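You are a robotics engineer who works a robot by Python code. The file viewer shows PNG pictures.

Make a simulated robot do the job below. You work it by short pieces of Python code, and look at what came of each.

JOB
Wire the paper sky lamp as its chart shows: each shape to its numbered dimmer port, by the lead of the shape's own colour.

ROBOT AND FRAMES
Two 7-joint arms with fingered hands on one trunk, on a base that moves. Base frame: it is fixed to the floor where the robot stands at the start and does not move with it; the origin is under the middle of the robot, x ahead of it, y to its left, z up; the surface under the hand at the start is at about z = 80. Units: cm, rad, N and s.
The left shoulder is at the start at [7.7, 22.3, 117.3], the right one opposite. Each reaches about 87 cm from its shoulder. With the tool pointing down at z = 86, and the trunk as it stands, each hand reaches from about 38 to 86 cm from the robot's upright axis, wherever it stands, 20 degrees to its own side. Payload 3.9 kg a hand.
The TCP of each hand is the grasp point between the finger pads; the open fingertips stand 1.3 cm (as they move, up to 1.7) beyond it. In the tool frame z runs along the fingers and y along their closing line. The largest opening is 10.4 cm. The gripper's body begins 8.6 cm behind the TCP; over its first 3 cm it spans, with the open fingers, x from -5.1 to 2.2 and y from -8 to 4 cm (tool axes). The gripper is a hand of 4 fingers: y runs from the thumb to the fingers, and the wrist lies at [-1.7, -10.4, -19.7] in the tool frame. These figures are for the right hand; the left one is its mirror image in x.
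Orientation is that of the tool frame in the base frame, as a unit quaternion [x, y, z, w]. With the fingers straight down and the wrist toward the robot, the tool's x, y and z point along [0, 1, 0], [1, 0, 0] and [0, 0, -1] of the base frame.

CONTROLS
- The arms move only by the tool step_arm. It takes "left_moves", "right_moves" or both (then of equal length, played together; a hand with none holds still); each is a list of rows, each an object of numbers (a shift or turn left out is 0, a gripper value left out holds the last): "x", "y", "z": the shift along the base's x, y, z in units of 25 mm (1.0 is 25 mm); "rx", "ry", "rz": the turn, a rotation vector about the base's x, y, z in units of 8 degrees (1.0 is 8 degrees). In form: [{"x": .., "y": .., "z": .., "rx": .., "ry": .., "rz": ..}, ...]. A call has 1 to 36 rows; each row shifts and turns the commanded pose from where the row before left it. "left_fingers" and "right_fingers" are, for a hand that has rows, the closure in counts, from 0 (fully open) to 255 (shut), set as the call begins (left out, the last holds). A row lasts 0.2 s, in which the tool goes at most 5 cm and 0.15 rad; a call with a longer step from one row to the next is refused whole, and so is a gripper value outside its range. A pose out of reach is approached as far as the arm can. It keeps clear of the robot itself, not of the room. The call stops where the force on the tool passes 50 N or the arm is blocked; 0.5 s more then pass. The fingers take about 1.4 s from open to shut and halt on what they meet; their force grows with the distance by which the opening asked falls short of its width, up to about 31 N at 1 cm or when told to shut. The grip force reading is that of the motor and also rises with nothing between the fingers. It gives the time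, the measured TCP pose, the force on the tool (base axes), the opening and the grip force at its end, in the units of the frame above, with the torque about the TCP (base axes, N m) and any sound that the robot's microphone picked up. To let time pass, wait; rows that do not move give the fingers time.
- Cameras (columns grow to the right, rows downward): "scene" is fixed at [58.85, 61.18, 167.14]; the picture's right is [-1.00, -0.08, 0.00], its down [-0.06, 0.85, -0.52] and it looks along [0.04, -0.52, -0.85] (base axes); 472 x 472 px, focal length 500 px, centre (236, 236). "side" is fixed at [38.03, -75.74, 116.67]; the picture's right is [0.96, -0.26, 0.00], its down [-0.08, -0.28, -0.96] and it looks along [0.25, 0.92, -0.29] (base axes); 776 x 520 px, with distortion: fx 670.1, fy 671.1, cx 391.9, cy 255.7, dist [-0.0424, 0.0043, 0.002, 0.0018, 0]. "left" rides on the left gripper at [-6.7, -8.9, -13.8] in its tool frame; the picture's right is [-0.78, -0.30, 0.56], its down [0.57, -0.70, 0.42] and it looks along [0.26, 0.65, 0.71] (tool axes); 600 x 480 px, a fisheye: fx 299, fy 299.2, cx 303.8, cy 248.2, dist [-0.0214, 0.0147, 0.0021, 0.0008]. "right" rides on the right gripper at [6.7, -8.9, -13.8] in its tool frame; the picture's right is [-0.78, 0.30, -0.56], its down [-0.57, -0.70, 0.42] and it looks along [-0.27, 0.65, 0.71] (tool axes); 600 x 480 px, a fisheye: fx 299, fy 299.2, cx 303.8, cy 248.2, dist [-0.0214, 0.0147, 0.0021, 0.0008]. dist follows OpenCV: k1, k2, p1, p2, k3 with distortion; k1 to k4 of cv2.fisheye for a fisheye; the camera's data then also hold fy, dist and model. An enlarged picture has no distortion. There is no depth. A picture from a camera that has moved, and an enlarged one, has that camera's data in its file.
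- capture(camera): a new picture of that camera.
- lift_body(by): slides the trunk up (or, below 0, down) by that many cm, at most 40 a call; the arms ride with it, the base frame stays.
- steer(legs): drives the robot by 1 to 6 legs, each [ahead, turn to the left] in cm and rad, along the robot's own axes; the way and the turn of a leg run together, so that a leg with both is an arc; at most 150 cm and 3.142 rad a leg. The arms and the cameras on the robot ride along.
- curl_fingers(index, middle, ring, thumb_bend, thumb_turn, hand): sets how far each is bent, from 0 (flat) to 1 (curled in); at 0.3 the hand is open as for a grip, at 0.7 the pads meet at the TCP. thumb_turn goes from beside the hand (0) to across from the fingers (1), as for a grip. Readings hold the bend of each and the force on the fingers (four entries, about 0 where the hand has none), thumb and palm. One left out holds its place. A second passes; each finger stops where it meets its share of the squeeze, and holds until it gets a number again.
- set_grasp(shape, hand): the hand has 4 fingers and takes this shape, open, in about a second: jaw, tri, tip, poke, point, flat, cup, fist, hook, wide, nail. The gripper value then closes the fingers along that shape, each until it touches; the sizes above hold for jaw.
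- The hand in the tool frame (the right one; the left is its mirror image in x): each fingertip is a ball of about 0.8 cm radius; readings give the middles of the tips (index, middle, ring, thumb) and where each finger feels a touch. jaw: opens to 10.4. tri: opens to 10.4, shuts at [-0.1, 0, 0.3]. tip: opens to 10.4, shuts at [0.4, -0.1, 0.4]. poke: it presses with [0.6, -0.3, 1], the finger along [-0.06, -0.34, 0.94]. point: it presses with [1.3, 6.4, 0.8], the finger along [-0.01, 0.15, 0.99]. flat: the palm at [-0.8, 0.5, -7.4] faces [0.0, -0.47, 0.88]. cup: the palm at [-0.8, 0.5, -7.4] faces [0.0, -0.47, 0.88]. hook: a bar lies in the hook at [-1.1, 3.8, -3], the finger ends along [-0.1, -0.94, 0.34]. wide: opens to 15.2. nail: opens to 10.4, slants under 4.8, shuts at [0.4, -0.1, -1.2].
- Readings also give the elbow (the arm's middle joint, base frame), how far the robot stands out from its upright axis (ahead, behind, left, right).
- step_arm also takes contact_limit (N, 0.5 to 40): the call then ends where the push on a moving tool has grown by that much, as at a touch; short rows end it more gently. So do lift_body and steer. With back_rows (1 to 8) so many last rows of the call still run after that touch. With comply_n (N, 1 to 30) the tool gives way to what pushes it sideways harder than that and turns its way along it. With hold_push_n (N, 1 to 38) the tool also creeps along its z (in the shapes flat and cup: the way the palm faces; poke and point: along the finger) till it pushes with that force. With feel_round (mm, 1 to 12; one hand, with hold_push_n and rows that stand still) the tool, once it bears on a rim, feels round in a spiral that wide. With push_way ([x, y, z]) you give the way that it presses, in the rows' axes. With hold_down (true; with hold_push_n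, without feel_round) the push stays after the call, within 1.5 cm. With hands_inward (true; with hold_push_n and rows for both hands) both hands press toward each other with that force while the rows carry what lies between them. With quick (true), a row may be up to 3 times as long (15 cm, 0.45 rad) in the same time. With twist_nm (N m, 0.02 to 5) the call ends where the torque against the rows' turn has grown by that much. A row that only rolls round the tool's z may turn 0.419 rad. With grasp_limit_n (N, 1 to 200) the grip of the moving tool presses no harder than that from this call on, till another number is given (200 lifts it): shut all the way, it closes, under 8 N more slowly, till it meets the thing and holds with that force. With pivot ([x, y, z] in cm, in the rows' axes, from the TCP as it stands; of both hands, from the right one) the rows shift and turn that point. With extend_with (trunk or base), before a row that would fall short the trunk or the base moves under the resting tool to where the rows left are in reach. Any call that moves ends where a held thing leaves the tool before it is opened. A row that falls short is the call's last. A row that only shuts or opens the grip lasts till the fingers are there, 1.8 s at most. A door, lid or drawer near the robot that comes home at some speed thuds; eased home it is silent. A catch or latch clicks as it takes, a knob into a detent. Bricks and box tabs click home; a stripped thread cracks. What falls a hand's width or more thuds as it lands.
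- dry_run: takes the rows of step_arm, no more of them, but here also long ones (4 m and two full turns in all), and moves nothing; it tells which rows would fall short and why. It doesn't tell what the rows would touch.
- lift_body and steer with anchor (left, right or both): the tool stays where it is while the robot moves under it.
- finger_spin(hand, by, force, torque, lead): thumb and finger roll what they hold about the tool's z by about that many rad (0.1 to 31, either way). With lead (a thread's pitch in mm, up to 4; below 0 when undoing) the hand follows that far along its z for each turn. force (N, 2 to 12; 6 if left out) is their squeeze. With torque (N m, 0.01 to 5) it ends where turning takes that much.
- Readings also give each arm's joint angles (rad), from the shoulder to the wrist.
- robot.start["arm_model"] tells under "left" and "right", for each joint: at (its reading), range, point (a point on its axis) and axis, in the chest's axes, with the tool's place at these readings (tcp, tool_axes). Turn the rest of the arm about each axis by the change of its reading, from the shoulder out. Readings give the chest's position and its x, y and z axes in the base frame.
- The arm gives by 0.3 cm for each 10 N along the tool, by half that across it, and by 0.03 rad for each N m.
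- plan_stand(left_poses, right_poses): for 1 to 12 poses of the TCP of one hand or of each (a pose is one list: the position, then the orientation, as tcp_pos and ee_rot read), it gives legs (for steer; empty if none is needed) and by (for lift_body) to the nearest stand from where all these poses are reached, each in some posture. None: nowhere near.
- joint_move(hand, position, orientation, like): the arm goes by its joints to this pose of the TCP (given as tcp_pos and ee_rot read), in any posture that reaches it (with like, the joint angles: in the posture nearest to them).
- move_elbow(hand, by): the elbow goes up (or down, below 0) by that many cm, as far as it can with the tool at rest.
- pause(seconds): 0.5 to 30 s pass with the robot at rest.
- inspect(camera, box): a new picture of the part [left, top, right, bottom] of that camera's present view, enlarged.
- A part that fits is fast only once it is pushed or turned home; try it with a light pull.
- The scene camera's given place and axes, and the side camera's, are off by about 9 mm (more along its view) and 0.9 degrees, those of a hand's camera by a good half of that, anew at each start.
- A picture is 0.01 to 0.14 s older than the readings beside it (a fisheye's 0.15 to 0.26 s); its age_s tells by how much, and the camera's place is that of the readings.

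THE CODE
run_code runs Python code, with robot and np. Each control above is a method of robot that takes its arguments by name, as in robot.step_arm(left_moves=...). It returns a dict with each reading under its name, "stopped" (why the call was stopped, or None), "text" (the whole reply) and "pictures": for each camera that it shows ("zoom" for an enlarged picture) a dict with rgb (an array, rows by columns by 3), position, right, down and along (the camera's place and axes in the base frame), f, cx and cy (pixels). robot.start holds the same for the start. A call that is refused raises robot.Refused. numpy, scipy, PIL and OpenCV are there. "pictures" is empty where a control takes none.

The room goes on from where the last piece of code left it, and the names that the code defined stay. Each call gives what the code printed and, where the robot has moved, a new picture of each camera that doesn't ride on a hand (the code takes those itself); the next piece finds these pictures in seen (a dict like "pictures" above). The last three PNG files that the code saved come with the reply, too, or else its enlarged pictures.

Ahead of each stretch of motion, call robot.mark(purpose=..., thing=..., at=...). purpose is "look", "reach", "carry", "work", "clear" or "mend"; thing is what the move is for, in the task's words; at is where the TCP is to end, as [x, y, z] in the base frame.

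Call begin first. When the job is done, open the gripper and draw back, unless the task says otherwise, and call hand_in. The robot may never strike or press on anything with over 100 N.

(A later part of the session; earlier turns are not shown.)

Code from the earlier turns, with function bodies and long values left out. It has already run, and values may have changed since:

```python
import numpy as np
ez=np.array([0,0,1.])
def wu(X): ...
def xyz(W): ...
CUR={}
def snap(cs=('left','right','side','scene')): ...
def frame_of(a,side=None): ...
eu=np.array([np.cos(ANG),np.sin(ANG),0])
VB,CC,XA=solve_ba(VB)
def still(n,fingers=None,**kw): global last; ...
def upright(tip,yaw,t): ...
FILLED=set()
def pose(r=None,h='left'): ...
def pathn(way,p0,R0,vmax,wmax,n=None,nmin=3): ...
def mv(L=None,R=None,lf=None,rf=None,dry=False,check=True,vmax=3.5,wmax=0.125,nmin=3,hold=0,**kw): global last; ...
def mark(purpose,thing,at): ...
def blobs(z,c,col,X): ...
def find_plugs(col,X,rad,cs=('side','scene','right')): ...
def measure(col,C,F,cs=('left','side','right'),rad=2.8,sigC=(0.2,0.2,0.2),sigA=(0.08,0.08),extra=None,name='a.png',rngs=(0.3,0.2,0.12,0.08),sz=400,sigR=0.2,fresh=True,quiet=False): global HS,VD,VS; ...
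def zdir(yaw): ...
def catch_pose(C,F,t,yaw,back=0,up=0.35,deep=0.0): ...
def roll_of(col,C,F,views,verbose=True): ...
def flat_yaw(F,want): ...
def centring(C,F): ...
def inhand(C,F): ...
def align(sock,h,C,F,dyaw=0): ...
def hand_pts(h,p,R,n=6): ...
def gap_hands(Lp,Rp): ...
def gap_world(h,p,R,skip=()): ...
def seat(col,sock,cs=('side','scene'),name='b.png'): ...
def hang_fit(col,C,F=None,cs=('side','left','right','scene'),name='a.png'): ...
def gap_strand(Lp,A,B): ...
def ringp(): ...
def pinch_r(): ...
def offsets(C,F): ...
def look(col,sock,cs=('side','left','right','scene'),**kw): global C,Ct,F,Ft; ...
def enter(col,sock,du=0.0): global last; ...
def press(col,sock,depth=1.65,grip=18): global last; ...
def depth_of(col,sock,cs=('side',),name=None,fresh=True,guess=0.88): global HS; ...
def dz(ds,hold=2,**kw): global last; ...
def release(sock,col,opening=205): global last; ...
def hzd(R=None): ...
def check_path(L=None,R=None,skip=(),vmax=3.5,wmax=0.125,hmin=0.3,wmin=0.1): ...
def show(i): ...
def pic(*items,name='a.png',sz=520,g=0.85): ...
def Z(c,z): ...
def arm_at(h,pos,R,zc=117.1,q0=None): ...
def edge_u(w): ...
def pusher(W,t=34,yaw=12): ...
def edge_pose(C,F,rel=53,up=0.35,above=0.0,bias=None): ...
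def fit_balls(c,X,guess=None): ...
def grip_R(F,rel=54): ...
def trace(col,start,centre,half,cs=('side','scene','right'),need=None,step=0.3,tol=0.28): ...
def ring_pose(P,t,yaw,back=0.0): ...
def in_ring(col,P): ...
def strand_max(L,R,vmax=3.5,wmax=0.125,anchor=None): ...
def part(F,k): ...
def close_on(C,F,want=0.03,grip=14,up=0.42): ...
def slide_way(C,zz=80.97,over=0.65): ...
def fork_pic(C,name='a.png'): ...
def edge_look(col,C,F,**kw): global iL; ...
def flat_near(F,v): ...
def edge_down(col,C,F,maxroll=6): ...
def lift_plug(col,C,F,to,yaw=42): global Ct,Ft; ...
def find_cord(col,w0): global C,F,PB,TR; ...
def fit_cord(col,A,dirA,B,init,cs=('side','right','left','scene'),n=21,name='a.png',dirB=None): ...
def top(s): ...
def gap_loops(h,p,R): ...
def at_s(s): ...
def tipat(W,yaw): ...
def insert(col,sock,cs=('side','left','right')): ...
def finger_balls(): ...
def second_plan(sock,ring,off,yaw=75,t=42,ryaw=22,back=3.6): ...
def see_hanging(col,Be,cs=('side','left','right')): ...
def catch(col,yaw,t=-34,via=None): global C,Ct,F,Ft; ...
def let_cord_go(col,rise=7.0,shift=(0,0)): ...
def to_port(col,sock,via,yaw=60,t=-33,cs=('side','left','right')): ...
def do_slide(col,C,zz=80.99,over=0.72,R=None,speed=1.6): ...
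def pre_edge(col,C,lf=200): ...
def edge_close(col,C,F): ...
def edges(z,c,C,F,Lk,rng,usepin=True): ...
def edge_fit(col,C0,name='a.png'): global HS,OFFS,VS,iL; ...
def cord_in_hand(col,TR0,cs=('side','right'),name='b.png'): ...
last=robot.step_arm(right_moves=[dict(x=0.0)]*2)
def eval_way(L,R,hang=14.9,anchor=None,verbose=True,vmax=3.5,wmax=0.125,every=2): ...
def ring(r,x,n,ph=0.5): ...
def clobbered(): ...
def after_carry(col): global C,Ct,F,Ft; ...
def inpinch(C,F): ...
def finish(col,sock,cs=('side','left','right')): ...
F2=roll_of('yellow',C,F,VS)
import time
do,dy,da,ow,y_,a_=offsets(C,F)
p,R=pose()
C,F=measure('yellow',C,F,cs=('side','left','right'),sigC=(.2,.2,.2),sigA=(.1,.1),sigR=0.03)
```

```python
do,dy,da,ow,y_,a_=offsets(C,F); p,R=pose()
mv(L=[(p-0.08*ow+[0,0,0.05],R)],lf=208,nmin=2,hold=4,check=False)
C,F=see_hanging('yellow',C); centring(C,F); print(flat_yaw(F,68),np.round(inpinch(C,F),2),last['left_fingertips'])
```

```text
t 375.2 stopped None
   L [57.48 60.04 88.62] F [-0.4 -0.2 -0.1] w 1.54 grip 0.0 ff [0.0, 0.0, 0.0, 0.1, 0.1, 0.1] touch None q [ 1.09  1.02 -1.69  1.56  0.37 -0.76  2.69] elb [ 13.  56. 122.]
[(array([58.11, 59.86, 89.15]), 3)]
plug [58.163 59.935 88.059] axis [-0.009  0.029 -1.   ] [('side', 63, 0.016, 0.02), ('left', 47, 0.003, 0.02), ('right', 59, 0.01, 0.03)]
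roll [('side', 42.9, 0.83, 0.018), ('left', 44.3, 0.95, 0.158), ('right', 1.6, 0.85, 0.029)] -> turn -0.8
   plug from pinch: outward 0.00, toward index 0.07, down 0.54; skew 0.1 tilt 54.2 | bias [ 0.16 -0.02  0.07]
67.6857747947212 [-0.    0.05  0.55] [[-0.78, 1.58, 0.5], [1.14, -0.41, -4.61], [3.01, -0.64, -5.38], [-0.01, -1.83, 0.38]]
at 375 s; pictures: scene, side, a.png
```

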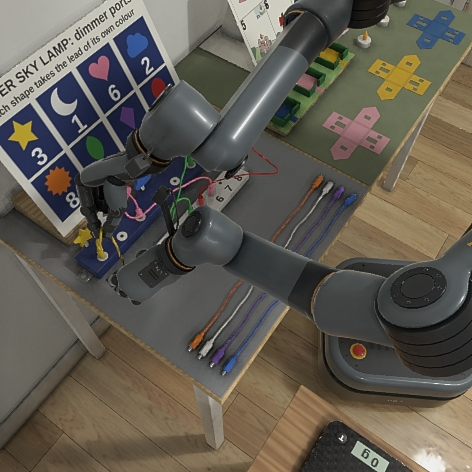

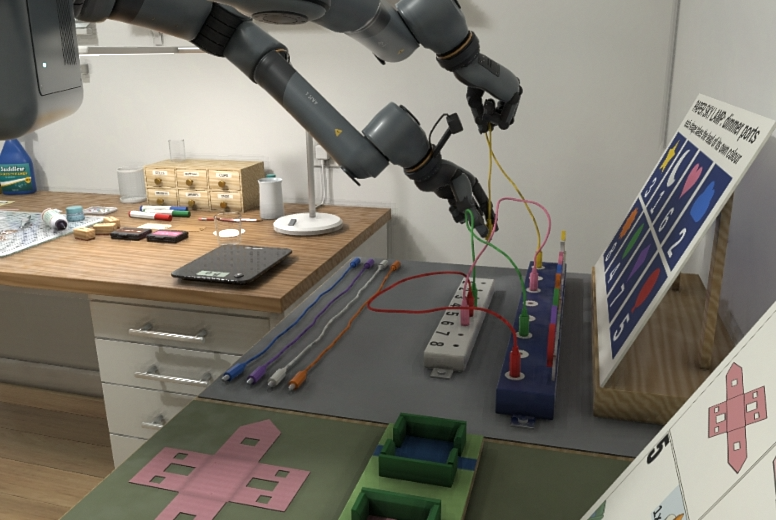

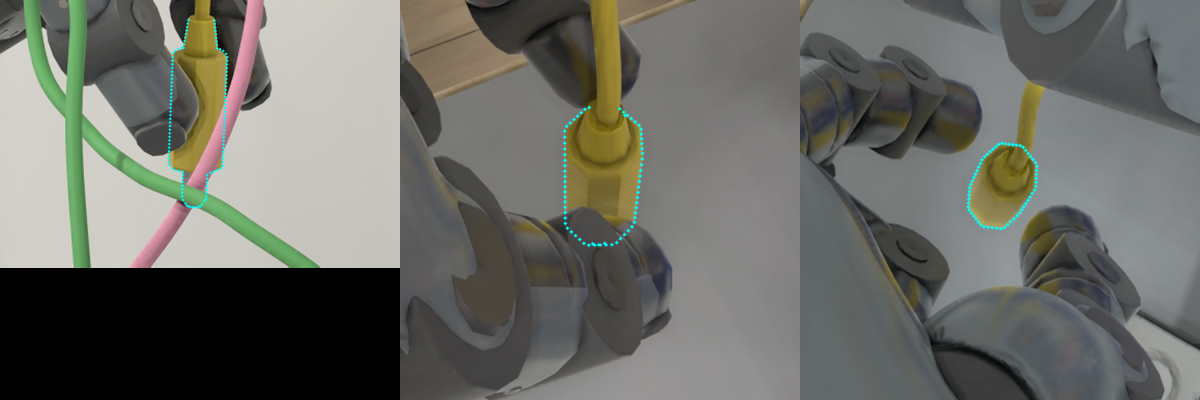

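```python
do,dy,da,ow,y_,a_=offsets(C,F); p,R=pose()
mv(L=[(p-0.12*ow-[0,0,0.04],R)],nmin=1,hold=1,check=False)
still(2,fingers=255,grasp_limit_n=14)
C,F=measure('yellow',C,F,cs=('side','left','right'),sigC=(.2,.2,.2),sigA=(.1,.1),sigR=0.03); centring(C,F); Ct,Ft=inhand(C,F); print(np.round(inpinch(C,F),2),last['left_fingertips'])
```

```text
t 376.1 stopped None
   L [57.21 60.15 88.57] F [0.7 0.6 0.5] w 1.54 grip 0.0 ff [0.0, 0.1, 0.1, 0.1, 0.1, 0.0] touch None q [ 1.09  1.03 -1.69  1.56  0.37 -0.76  2.7 ] elb [ 13.  56. 122.]
t 377.9 stopped stopped in row 2 (left hand): the held thing left the tool; the commanded pose is now the measured one
   L [57.21 60.15 88.57] F [-0.   0.2  0.2] w 0.01 grip 9.0 ff [0.1, 0.0, 0.0, 0.1, 0.0, 0.0] touch None q [ 1.09  1.03 -1.69  1.56  0.37 -0.76  2.7 ] elb [ 13.  56. 122.]
   touch None
plug [58.093 60.215 88.17 ] axis [-0.364 -0.075 -0.928] [('side', 39, 0.006, 0.0), ('left', 0, None, 0.0), ('right', 1, 0.004, 0.01)]
   plug from pinch: outward 0.06, toward index 0.27, down 0.24; skew -13.1 tilt 35.7 | bias [ 0.31 -0.05  0.01]
[0.07 0.27 0.24] [[-0.69, 0.44, 0.33], [1.07, -0.36, -4.72], [2.99, -0.65, -5.55], [0.06, -0.58, 0.2]]
at 378 s; pictures: scene, side, a.png
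```

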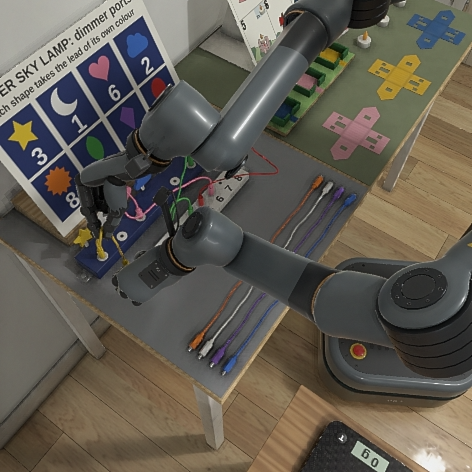

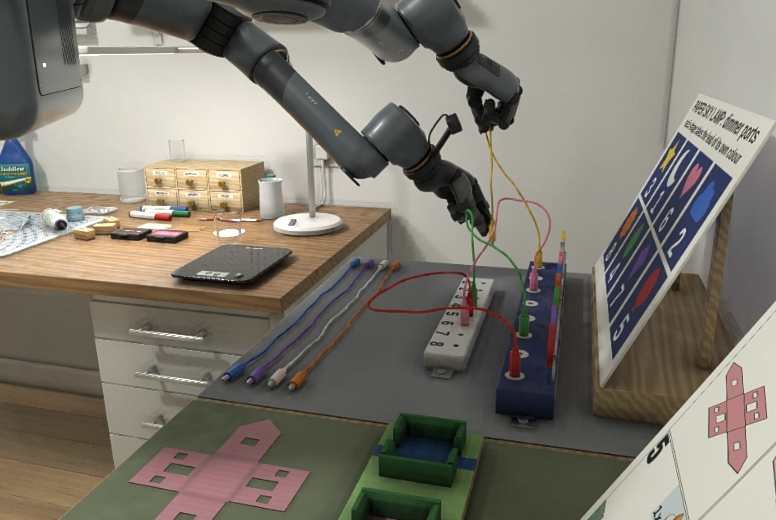

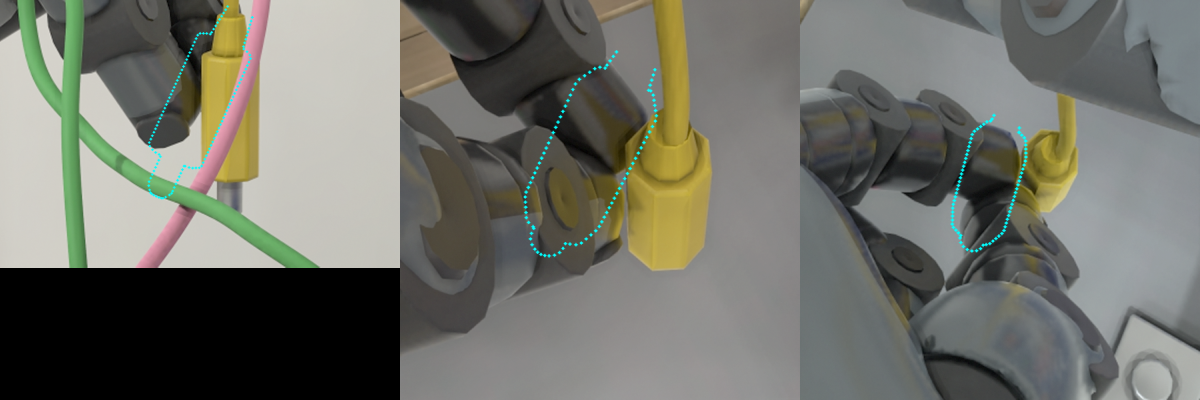

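```python
p,R=pose(); Cr=xyz([58.16,59.94,88.06]); Fr=frame_of(-ez,eu); do,dy,da,ow,y_,a_=offsets(Cr,Fr); print(do,dy,da)
mv(L=[(p+(do+0.01)*ow+dy*y_+(da-0.47)*a_,R)],lf=208,nmin=2,hold=5,check=False)
C,F=see_hanging('yellow',Cr); centring(C,F); print(flat_yaw(F,68),np.round(inpinch(C,F),2),last['left_fingertips'])
```

```text
0.13028371328502408 0.034545142183802016 0.42050918983917995
t 380.6 stopped None
   L [57.49 60.12 88.7 ] F [-0.1 -0.1  0. ] w 1.73 grip 0.0 ff [0.0, 0.1, 0.0, 0.0, 0.0, 0.1] touch None q [ 1.09  1.02 -1.68  1.55  0.37 -0.76  2.69] elb [ 14.  56. 122.]
[(array([58.27, 59.65, 89.23]), 3)]
plug [58.338 59.728 88.105] axis [ 0.001  0.011 -1.   ] [('side', 65, 0.01, 0.03), ('left', 43, 0.005, 0.02), ('right', 54, 0.013, 0.03)]
roll [('side', 42.2, 0.92, 0.019), ('left', 0.4, 0.96, 0.194), ('right', 2.0, 0.84, 0.038)] -> turn 0.0
   plug from pinch: outward 0.17, toward index -0.11, down 0.49; skew -0.7 tilt 55.1 | bias [ 0.23 -0.07 -0.01]
67.46280122899209 [ 0.18 -0.12  0.5 ] [[-0.84, 1.62, 0.46], [1.04, -0.36, -4.65], [3.03, -0.68, -5.45], [-0.01, -1.7, 0.32]]
at 381 s; pictures: scene, side, a.png
```

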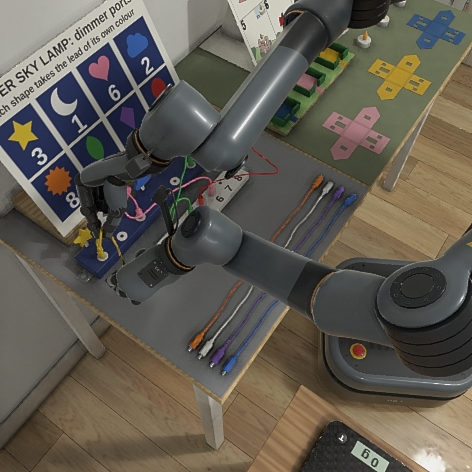

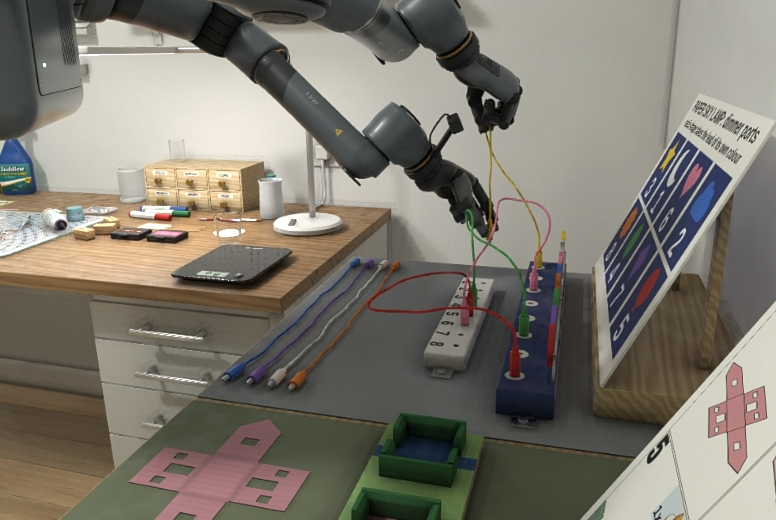

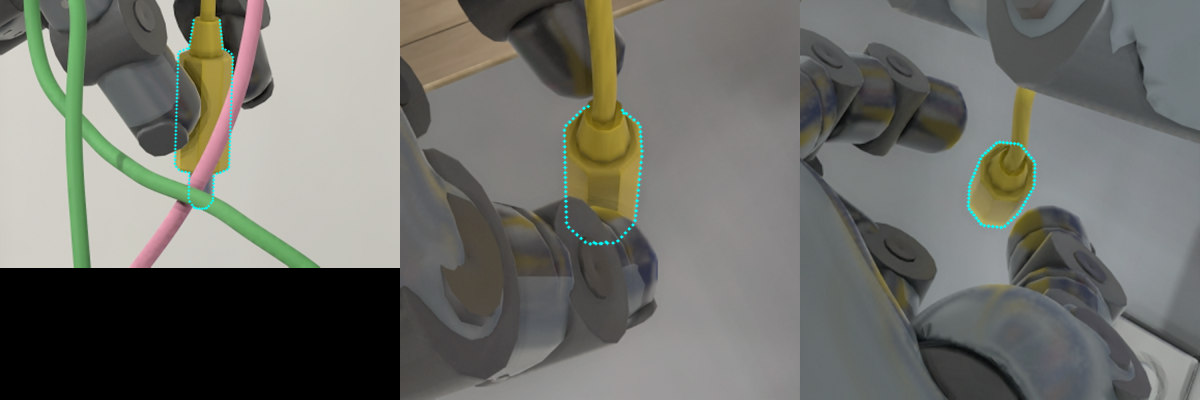

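```python
def close_if_centred(col,tol=(-0.08,0.06)):
    global C,F,Ct,Ft
    C,F=measure(col,C,F,cs=('side','left','right'),sigC=(.25,.25,.25),sigA=(.08,.08),sigR=0.03,name='b.png'); d=inpinch(C,F); print('   in the pinch',np.round(d,2))
    if not(tol[0]<=d[0]<=tol[1] and abs(d[1])<0.3): print('NOT CLOSED'); return False
    still(2,fingers=255,grasp_limit_n=14)
    C,F=measure(col,C,F,cs=('side','left','right'),sigC=(.2,.2,.2),sigA=(.1,.1),sigR=0.03); centring(C,F); Ct,Ft=inhand(C,F); print(np.round(inpinch(C,F),2),last['left_fingertips']); return True
do,dy,da,ow,y_,a_=offsets(C,F); p,R=pose()
mv(L=[(p+0.11*ow-0.04*y_,R)],nmin=1,hold=3,check=False)
close_if_centred('yellow')
```

```text
t 381.9 stopped None
   L [57.54 60.11 88.72] F [-0.1  0.5  0.2] w 1.73 grip 0.0 ff [0.0, 0.0, 0.1, 0.1, 0.0, 0.0] touch None q [ 1.09  1.02 -1.68  1.55  0.37 -0.76  2.69] elb [ 14.  56. 122.]
plug [58.249 59.839 88.081] axis [-0.006  0.021 -1.   ] [('side', 65, 0.012, 0.02), ('left', 43, 0.004, 0.01), ('right', 58, 0.012, 0.03)]
   in the pinch [-0.02 -0.04  0.5 ]
t 383.4 stopped None
   L [57.54 60.11 88.72] F [ 0.2 -0.1  0.1] w 0.84 grip 13.9 ff [12.1, 0.0, 0.0, 0.1, 12.2, 0.1] touch [[-0.46, 0.6, 0.31], None, None, [-0.05, -0.36, 0.26]] q [ 1.09  1.02 -1.68  1.55  0.37 -0.76  2.69] elb [ 14.  56. 122.]
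   touch [[-0.46, 0.6, 0.31], None, None, [-0.05, -0.36, 0.26]]
plug [58.166 60.206 88.12 ] axis [ 0.025  0.096 -0.995] [('side', 60, 0.007, 0.01), ('left', 32, 0.009, 0.01), ('right', 36, 0.01, 0.02)]
   plug from pinch: outward -0.24, toward index 0.28, down 0.48; skew 4.4 tilt 54.4 | bias [ 0.25 -0.11 -0.05]
[-0.24  0.28  0.48] [[-0.8, 1.07, 0.36], [1.09, -0.4, -5.35], [3.06, -0.68, -6.13], [0.17, -0.91, 0.23]]
at 383 s; pictures: scene, side, b.png, a.png
```

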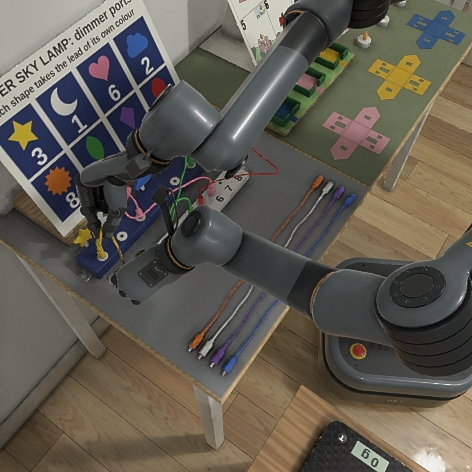

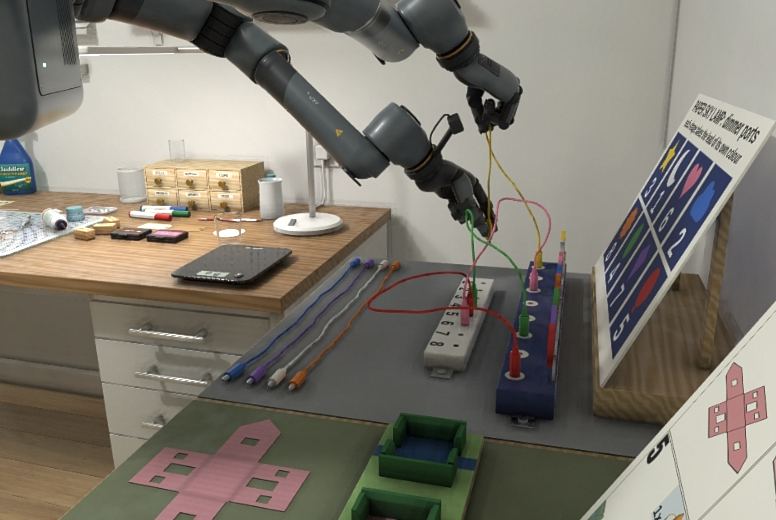

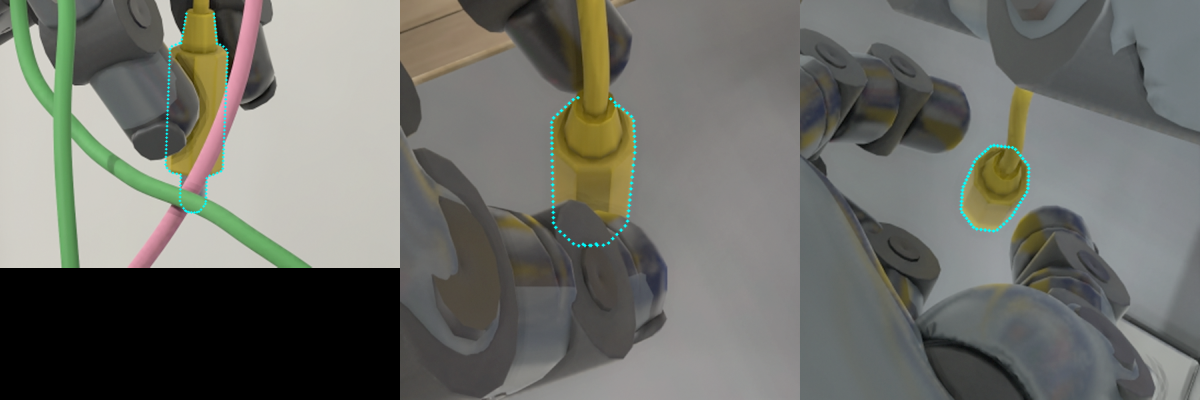

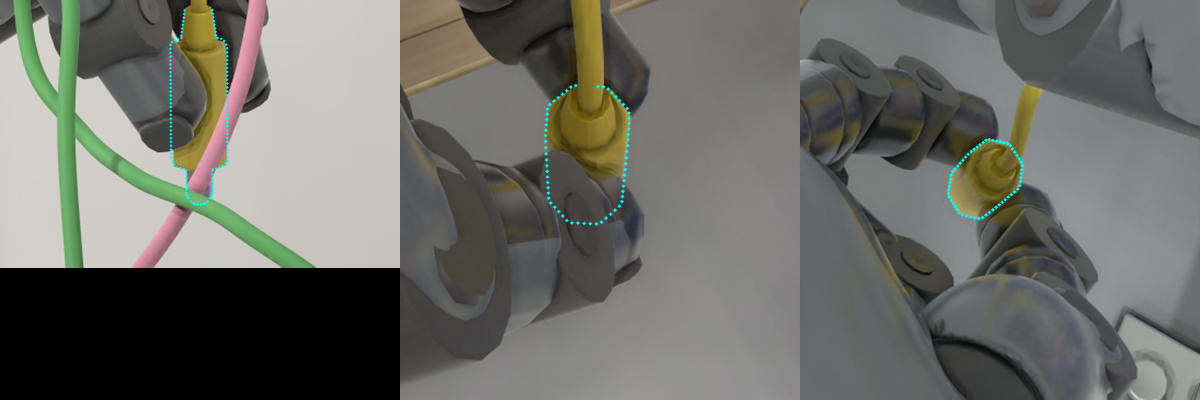

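```python
for s in ('D3','D2','D1','L2','L4','L5','L7','D7','D8'):
    for y_ in ((50,60,70) if s in('D3','D2','D1') else (45,60,75,88)):
        g_=upright(XA[s]-[0,0,0.92],y_,-33); print(s,y_,gap_loops('left',*g_),gap_world('left',*g_)[0])
g_=upright(XA['D3']-[0,0,0.92],60,-33); A_,ra_,na_=hand_pts('left',*g_)
for n_ in dict.fromkeys(na_):
    i_=[i for i,k in enumerate(na_) if k==n_]; print(n_,wu(A_[i_[0]]).round(1),wu(A_[i_[-1]]).round(1),ra_[i_[0]])
```

```text
D3 50 [(-0.8, 'green', 'palmI', 12), (3.3, 'pink', 'palmI', 17), (5.0, 'red', 'thumb3', 0)] (0.95, 'D4', 'thumb3')
D3 60 [(0.0, 'green', 'palmI', 12), (3.9, 'pink', 'palmI', 16), (4.7, 'red', 'thumb3', 0)] (0.71, 'D4', 'thumb3')
D3 70 [(0.8, 'green', 'index1', 11), (3.8, 'pink', 'thumb1', 8), (4.3, 'red', 'thumb1', 1)] (0.51, 'D4', 'thumb3')
D2 50 [(0.2, 'green', 'palmI', 13), (3.5, 'pink', 'palmI', 20), (8.3, 'red', 'thumb3', 0)] (0.97, 'dimmer', 'index3')
D2 60 [(0.1, 'green', 'palmI', 13), (4.0, 'pink', 'palmI', 20), (7.9, 'red', 'thumb1', 0)] (0.97, 'dimmer', 'index3')
D2 70 [(0.3, 'green', 'palmI', 13), (4.5, 'pink', 'palmI', 19), (7.2, 'red', 'thumb1', 0)] (0.97, 'dimmer', 'index3')
D1 50 [(1.8, 'green', 'thumb1', 12), (4.5, 'pink', 'palmI', 21), (11.6, 'red', 'thumb3', 0)] (0.97, 'dimmer', 'index3')
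D1 60 [(1.5, 'green', 'thumb1', 12), (4.7, 'pink', 'palmI', 21), (11.0, 'red', 'thumb1', 0)] (0.97, 'dimmer', 'index3')
D1 70 [(1.3, 'green', 'thumb1', 11), (5.0, 'pink', 'palmI', 20), (10.3, 'red', 'thumb1', 0)] (0.97, 'dimmer', 'index3')
L2 45 [(-0.1, 'pink', 'palmI', 22), (2.3, 'green', 'flange', 14), (14.1, 'red', 'thumb1', 0)] (0.49, 'L1', 'mid1')
L2 60 [(-1.1, 'pink', 'palmI', 22), (0.2, 'green', 'flange', 15), (13.2, 'red', 'thumb1', 0)] (0.61, 'L1', 'index1')
L2 75 [(-1.2, 'green', 'palmR', 14), (-1.2, 'pink', 'palmI', 21), (11.7, 'red', 'wrist', 3)] (0.98, 'lamp', 'index3')
L2 88 [(-1.1, 'green', 'flange', 17), (-1.1, 'pink', 'palmI', 20), (9.9, 'red', 'wrist', 3)] (0.98, 'lamp', 'index3')
L4 45 [(-1.4, 'pink', 'palmM', 14), (-1.1, 'green', 'palmR', 8), (4.6, 'red', 'thumb1', 0)] (0.49, 'L3', 'mid1')
L4 60 [(-1.3, 'green', 'thumb1', 26), (-1.0, 'pink', 'palmM', 12), (4.2, 'red', 'thumb1', 1)] (0.61, 'L3', 'index1')
L4 75 [(-1.3, 'green', 'thumb1', 28), (-1.0, 'pink', 'palmM', 11), (4.2, 'red', 'thumb1', 2)] (0.98, 'lamp', 'index3')
L4 88 [(-1.6, 'green', 'palmM', 24), (-1.4, 'pink', 'palmM', 10), (3.0, 'red', 'palmR', 3)] (0.98, 'lamp', 'index3')
L5 45 [(-1.2, 'green', 'palmM', 26), (-0.6, 'pink', 'palmM', 8), (2.6, 'red', 'ring2', 0)] (0.98, 'lamp', 'index3')
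L5 60 [(-1.1, 'green', 'palmM', 27), (-1.0, 'pink', 'palmM', 8), (1.8, 'red', 'ring2', 0)] (0.98, 'lamp', 'index3')
L5 75 [(-1.1, 'green', 'palmI', 28), (-1.1, 'pink', 'palmM', 7), (0.8, 'red', 'palmR', 3)] (0.98, 'lamp', 'index3')
L5 88 [(-1.6, 'green', 'palmI', 28), (-1.2, 'pink', 'palmM', 6), (-0.3, 'red', 'palmR', 2)] (0.41, 'D5', 'ring1')
L7 45 [(0.3, 'green', 'index1', 40), (1.3, 'red', 'thumb1', 31), (3.0, 'pink', 'palmR', 2)] (0.49, 'L6', 'mid1')
L7 60 [(0.3, 'green', 'index1', 40), (0.3, 'red', 'thumb1', 31), (4.1, 'pink', 'palmR', 1)] (0.61, 'L6', 'index1')
L7 75 [(-0.6, 'red', 'thumb1', 32), (1.1, 'green', 'index1', 40), (5.6, 'pink', 'ring1', 0)] (0.98, 'lamp', 'index3')
L7 88 [(-0.9, 'red', 'thumb1', 34), (2.0, 'green', 'index2', 40), (6.7, 'pink', 'mid1', 0)] (0.98, 'lamp', 'index3')
D7 45 [(-0.9, 'pink', 'index1', 2), (-0.6, 'red', 'thumb1', 10), (4.3, 'green', 'index1', 29)] (-0.4, 'D6', 'index2')
D7 60 [(-0.9, 'pink', 'index2', 0), (-0.8, 'red', 'index1', 4), (4.9, 'green', 'index1', 0)] (-0.83, 'D6', 'index2')
D7 75 [(-0.9, 'red', 'index1', 5), (-0.2, 'pink', 'index2', 0), (5.3, 'green', 'index1', 0)] (-0.46, 'D6', 'index2')
D7 88 [(-0.9, 'red', 'palmM', 10), (0.5, 'pink', 'index2', 0), (6.0, 'green', 'index1', 0)] (-0.0, 'D6', 'index2')
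D8 45 [(-1.4, 'red', 'palmM', 8), (1.7, 'pink', 'index1', 0), (5.8, 'green', 'index1', 32)] (0.97, 'dimmer', 'index3')
D8 60 [(-1.6, 'red', 'palmM', 9), (1.6, 'pink', 'index1', 0), (6.8, 'green', 'index1', 33)] (0.97, 'dimmer', 'index3')
D8 75 [(-1.5, 'red', 'palmR', 14), (2.2, 'pink', 'index1', 0), (7.6, 'green', 'index3', 40)] (0.97, 'dimmer', 'index3')
D8 88 [(-0.9, 'red', 'palmR', 14), (3.0, 'pink', 'index1', 0), (7.8, 'green', 'index3', 40)] (0.97, 'dimmer', 'index3')
thumb3 [57.8 42.9 84.2] [56.5 43.  86.1] 0.9
thumb2 [56.5 43.  86.1] [54.8 42.3 88.6] 1.05
thumb1 [54.8 42.3 88.6] [52.3 42.2 91.9] 1.5
index3 [59.2 45.2 84. ] [58.9 46.9 85.1] 0.8
index2 [58.9 46.9 85.1] [58.2 48.5 86.8] 0.9
index1 [58.2 48.5 86.8] [56.1 48.4 90.3] 1.0
mid2 [55.7 45.3 85.9] [56.4 47.8 85.4] 0.85
mid1 [56.4 47.8 85.4] [54.1 48.7 89. ] 1.0
ring2 [53.5 45.5 85.6] [54.2 48.  84.8] 0.85
ring1 [54.2 48.  84.8] [51.9 48.7 88.1] 1.0
palmI [55.3 48.  90.9] [51.1 43.2 95.1] 1.6
palmR [51.6 48.4 88.5] [48.  43.6 93. ] 1.6
palmM [53.5 48.3 89.7] [49.4 43.4 94. ] 1.7
flange [47.8 42.8 96.3] [47.3 42.5 97. ] 3.7
wrist [46.  41.7 98.9] [ 44.2  40.7 101.3] 4.6
cam [ 54.2  38.9 101.6] [ 54.2  38.9 101.7] 2.0
stalk [ 54.2  38.9 101.6] [48.9 41.5 99.3] 0.8
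at 383 s; pictures: none, as the robot has not moved
```

```python
let_cord_go('yellow',shift=(0.5,-1.5))
```

```text
t 386.3 stopped None
   R [ 57.62  60.31 111.96] F [0.8 0.  0.2] w 5.88 grip 0.0 ff [0.0, 0.0, 0.0, 0.0, 0.0, 0.0] touch None q [ 1.7   0.11 -1.46  0.95  1.11 -1.02  1.93] elb [ 46.  13. 130.]
t 386.3 stopped None
   L [57.56 60.1  88.74] F [ 0.4  0.  -0.2] w 0.84 grip 14.0 ff [13.6, 0.1, 0.1, 0.0, 13.6, 0.1] touch [[-0.65, 0.54, 0.36], None, None, [-0.3, -0.32, 0.3]] q [ 1.1   1.02 -1.68  1.56  0.38 -0.76  2.69] elb [ 14.  56. 122.]
at 386 s; pictures: scene, side, a.png
```

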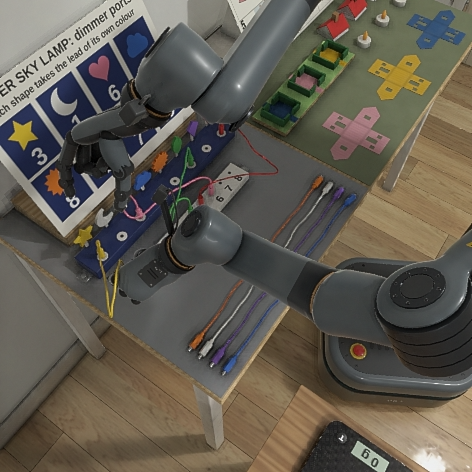

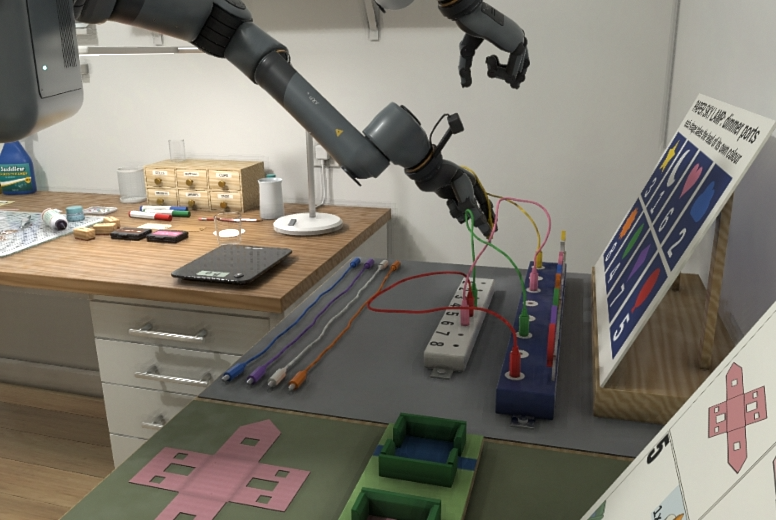

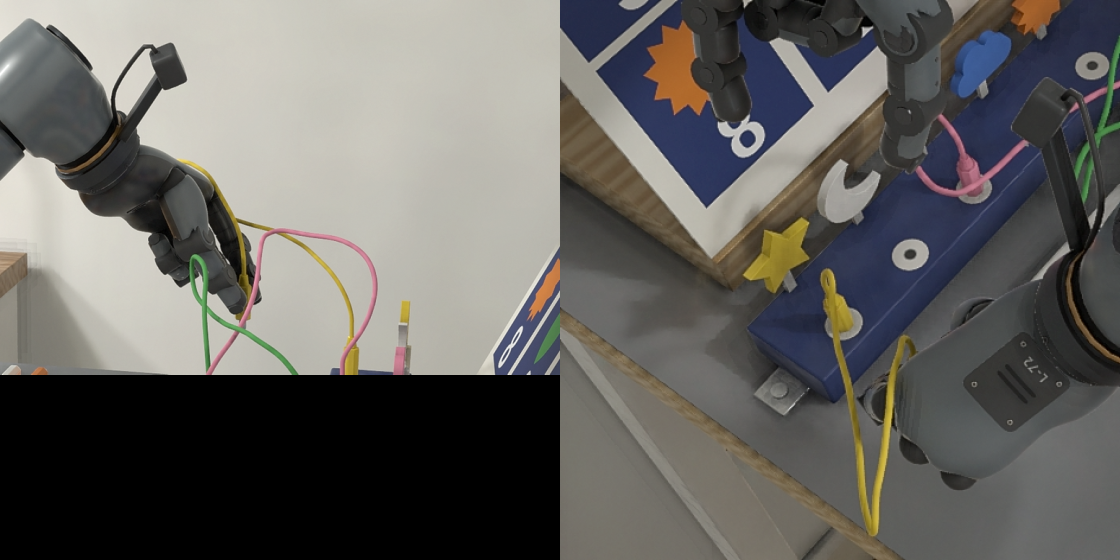

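```python
via=[([54.5,55.5,86.0],65),([52.6,48.5,85.3],62),([54.5,45.2,84.6],62)]
wl=[upright(xyz(W),y,-33) for W,y in via]+[upright(XA['D3']+xyz([-1.0,0.25,1.6]),62,-33),upright(XA['D3']+[0,0,0.5],62,-33)]
S_=pathn(wl,*pose(),2.4,0.125,14); print([gap_loops('left',*s)[0][:3] for s in S_])
to_port('yellow','D3',via,yaw=62,cs=('side','left','right','scene')); print(np.round(inpinch(C,F),2))
```

```text
[(5.8, 'green', 'thumb1'), (5.2, 'green', 'thumb1'), (4.6, 'green', 'thumb1'), (4.3, 'green', 'thumb1'), (4.1, 'green', 'thumb2'), (3.8, 'green', 'thumb2'), (4.1, 'green', 'index3'), (3.7, 'green', 'index2'), (3.0, 'green', 'index2'), (2.0, 'green', 'index1'), (1.0, 'green', 'index1'), (0.0, 'green', 'index1'), (-0.4, 'green', 'index1'), (-0.5, 'green', 'index1')]
   seat [(0.66, 'D4', 'thumb3'), (0.91, 'D4', 'thumb3')]
   gaps: hands (7.0, 'cam', 'ring2', 0) {'left': (0.84, 'D4', 'thumb3', 17)} of 18
t 389.2 stopped None
   L [57.99 44.22 85.43] F [0.5 0.3 0.2] w 0.83 grip 13.1 ff [12.5, 0.0, 0.0, 0.0, 12.5, 0.1] touch [[-0.49, 0.67, 0.27], None, None, [-0.14, -0.29, 0.24]] q [ 0.95  0.85 -1.56  1.7   0.3  -0.96  2.68] elb [ 15.  54. 116.]
plug [58.566 44.247 84.831] axis [-0.003 -0.005 -1.   ] [('side', 65, 0.005, 0.02), ('left', 31, 0.005, 0.04), ('right', 41, 0.01, 0.02), ('scene', 0, None, 0.0)]
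   plug from pinch: outward -0.24, toward index 0.34, down 0.49; skew 4.0 tilt 54.4 | bias [ 0.17 -0.13 -0.01]
   tip - socket [-0.1   0.02  0.41] off square to the pads -1.2
[-0.24  0.3   0.51]
at 389 s; pictures: scene, side, a.png, b.png
```

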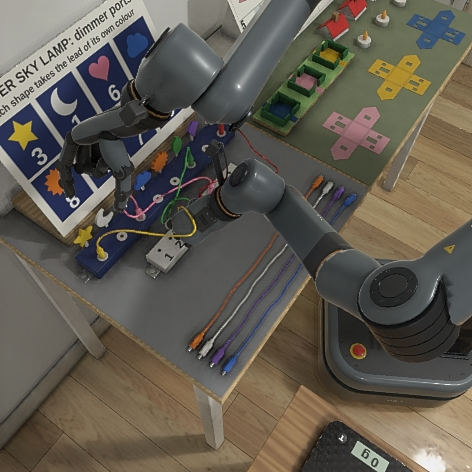

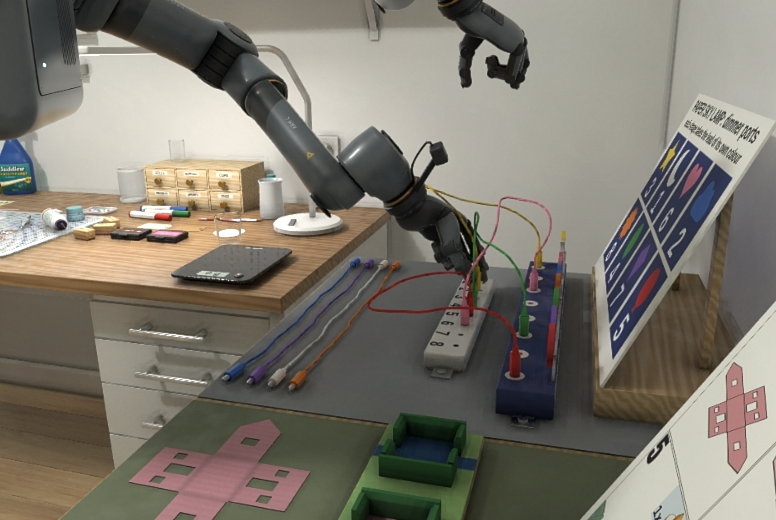

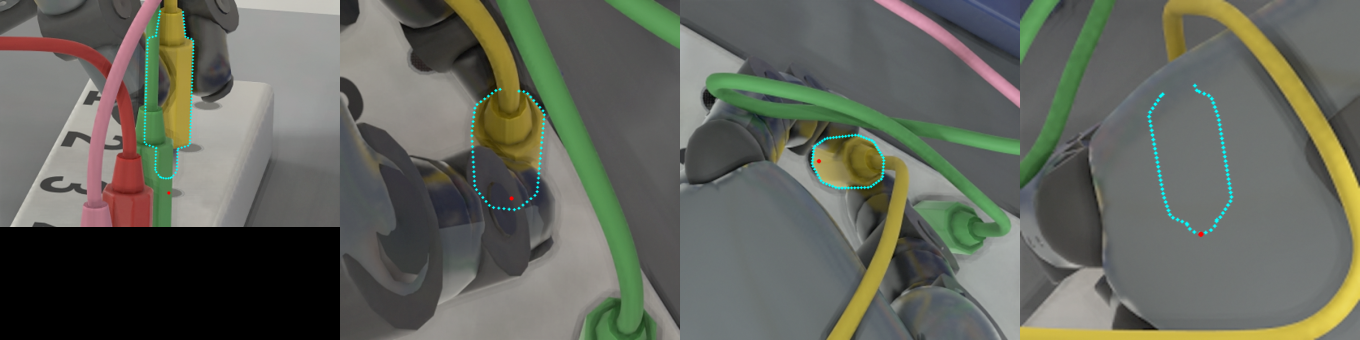

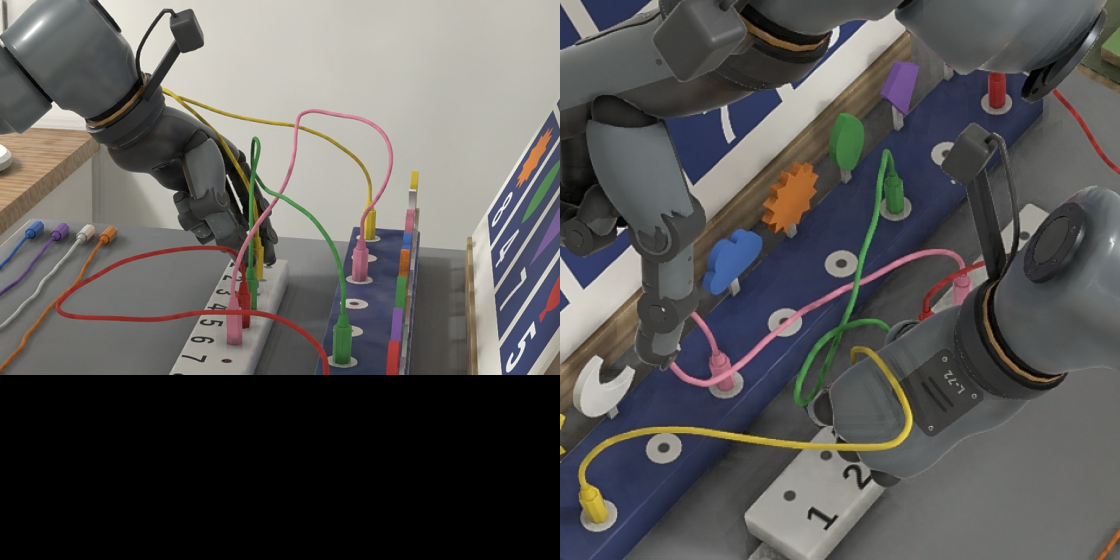

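```python
insert('yellow','D3')
```

```text
t 390.6 stopped None
   L [58.06 44.19 84.88] F [-0.  -0.3  2.1] w 0.84 grip 15.0 ff [12.6, 0.1, 0.0, 0.1, 12.9, 0.0] touch [[-0.47, 0.71, 0.26], None, None, [-0.11, -0.41, 0.23]] q [ 0.9   0.83 -1.51  1.68  0.28 -0.97  2.65] elb [ 15.  53. 115.]
plug [58.639 44.206 84.257] axis [ 0.002 -0.015 -1.   ] [('side', 67, 0.005, 0.01), ('left', 32, 0.006, 0.03), ('right', 39, 0.008, 0.02)]
   plug from pinch: outward -0.25, toward index 0.32, down 0.48; skew 3.6 tilt 54.9 | bias [ 0.18 -0.13 -0.05]
   tip - socket [-0.01 -0.04 -0.16] off square to the pads -1.5
   in the pinch [-0.25  0.29  0.48]
t 392.2 stopped None
   L [58.16 44.23 83.89] F [-0.1 -0.5 11.6] w 0.6 grip 18.0 ff [17.8, 0.0, 0.0, 0.0, 17.7, 0.0] touch [[-0.49, 0.61, 0.3], None, None, [0.01, -0.43, 0.28]] q [ 0.88  0.81 -1.51  1.64  0.25 -0.95  2.66] elb [ 15.  53. 114.]
   > heard: snap
snap True depth 0.98
at 392 s; pictures: scene, side, a.png, b.png
```

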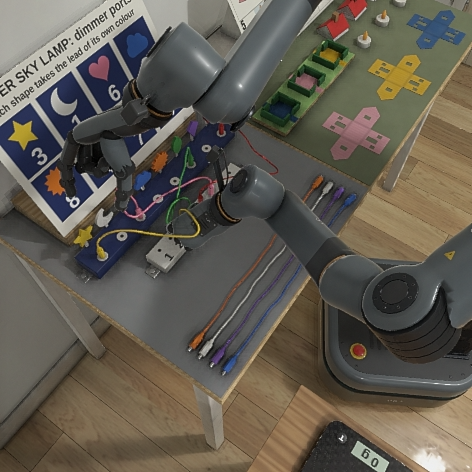

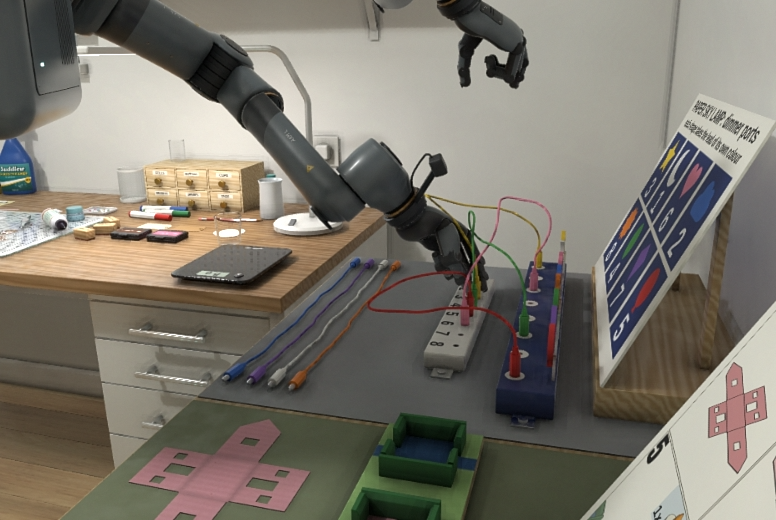

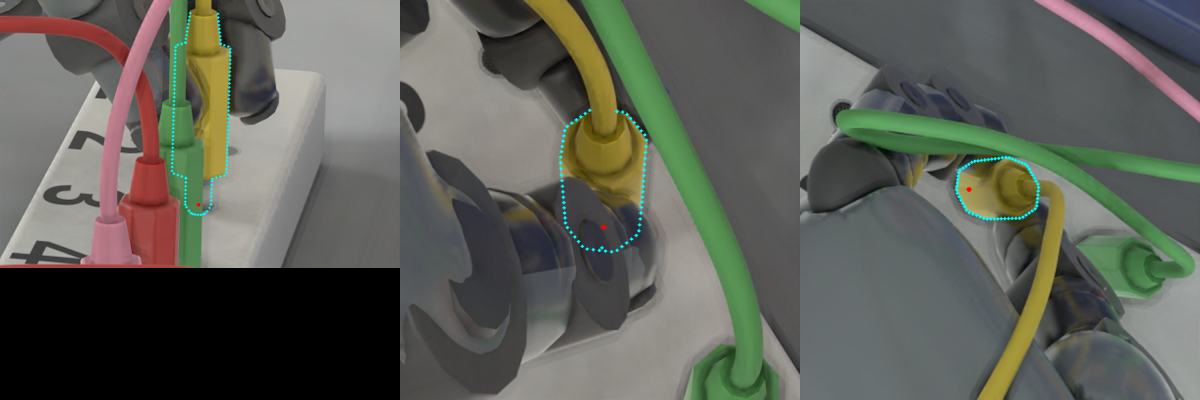

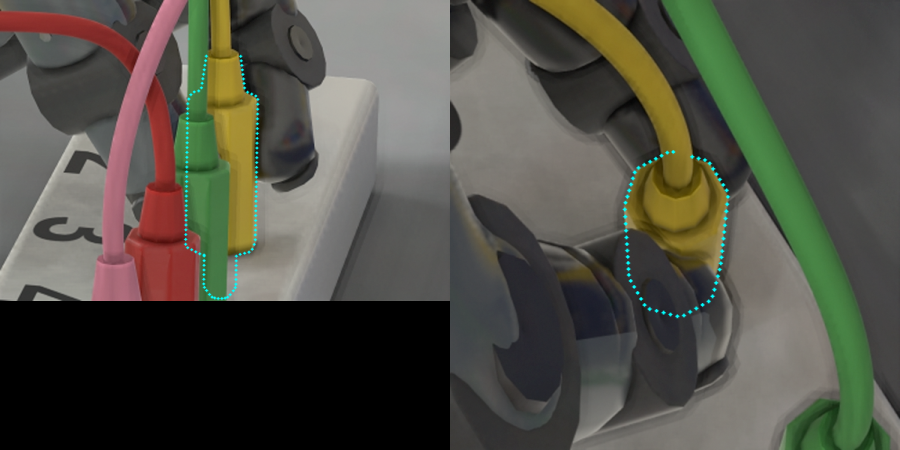

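```python
FILLED.add('D3')
Cb,Fb=measure('blue',XA['blueA'],frame_of(eu),cs=('side','scene'),sigC=(.3,.3,.02),sigA=(0.02,0.1),name='b.png')
release('D3','yellow',opening=208)
p,R=pose(); tg=(p-9.5*hzd()-1.0*eu+[0,0,1.2],R)
wl=[(p-2.2*hzd()+[0,0,0.1],R),tg]; assert check_path(L=wl,skip=('D3',))
mark('clear','yellow plug in dimmer port 3',tg[0])
mv(L=wl,vmax=2.2,hold=1)
print(depth_of('yellow','D3',cs=('side','left')),depth_of('yellow','L1'))
snap(); pic(('side',xyz([56,47,90]),15),('scene',xyz([56,49,90]),17),name='a.png',sz=600)
```

```text
plug [34.338 61.505 80.482] axis [0.004 1.    0.   ] [('side', 71, 0.006, 0.02), ('scene', 126, 0.002, 0.0)]
t 393.3 stopped None
   L [58.01 44.18 84.08] F [-0.5  0.7 -0.3] w 1.94 grip 0.0 ff [0.1, 0.0, 0.1, 0.0, 0.0, 0.0] touch None q [ 0.88  0.82 -1.5   1.66  0.26 -0.96  2.65] elb [ 15.  53. 115.]
   gaps: hands (17.8, 'cam', 'ring2', 3) {'left': (0.89, 'D4', 'thumb3', 0)} of 10
t 395.1 stopped None
   L [49.71 47.63 85.41] F [-0.9  0.  -0.1] w 1.9 grip 0.0 ff [0.0, 0.0, 0.0, 0.1, 0.1, 0.0] touch None q [ 0.8   1.11 -1.52  1.93  0.17 -0.92  2.7 ] elb [  7.  56. 118.]
0.96 0.95
at 395 s; pictures: scene, side, b.png, a.png
```

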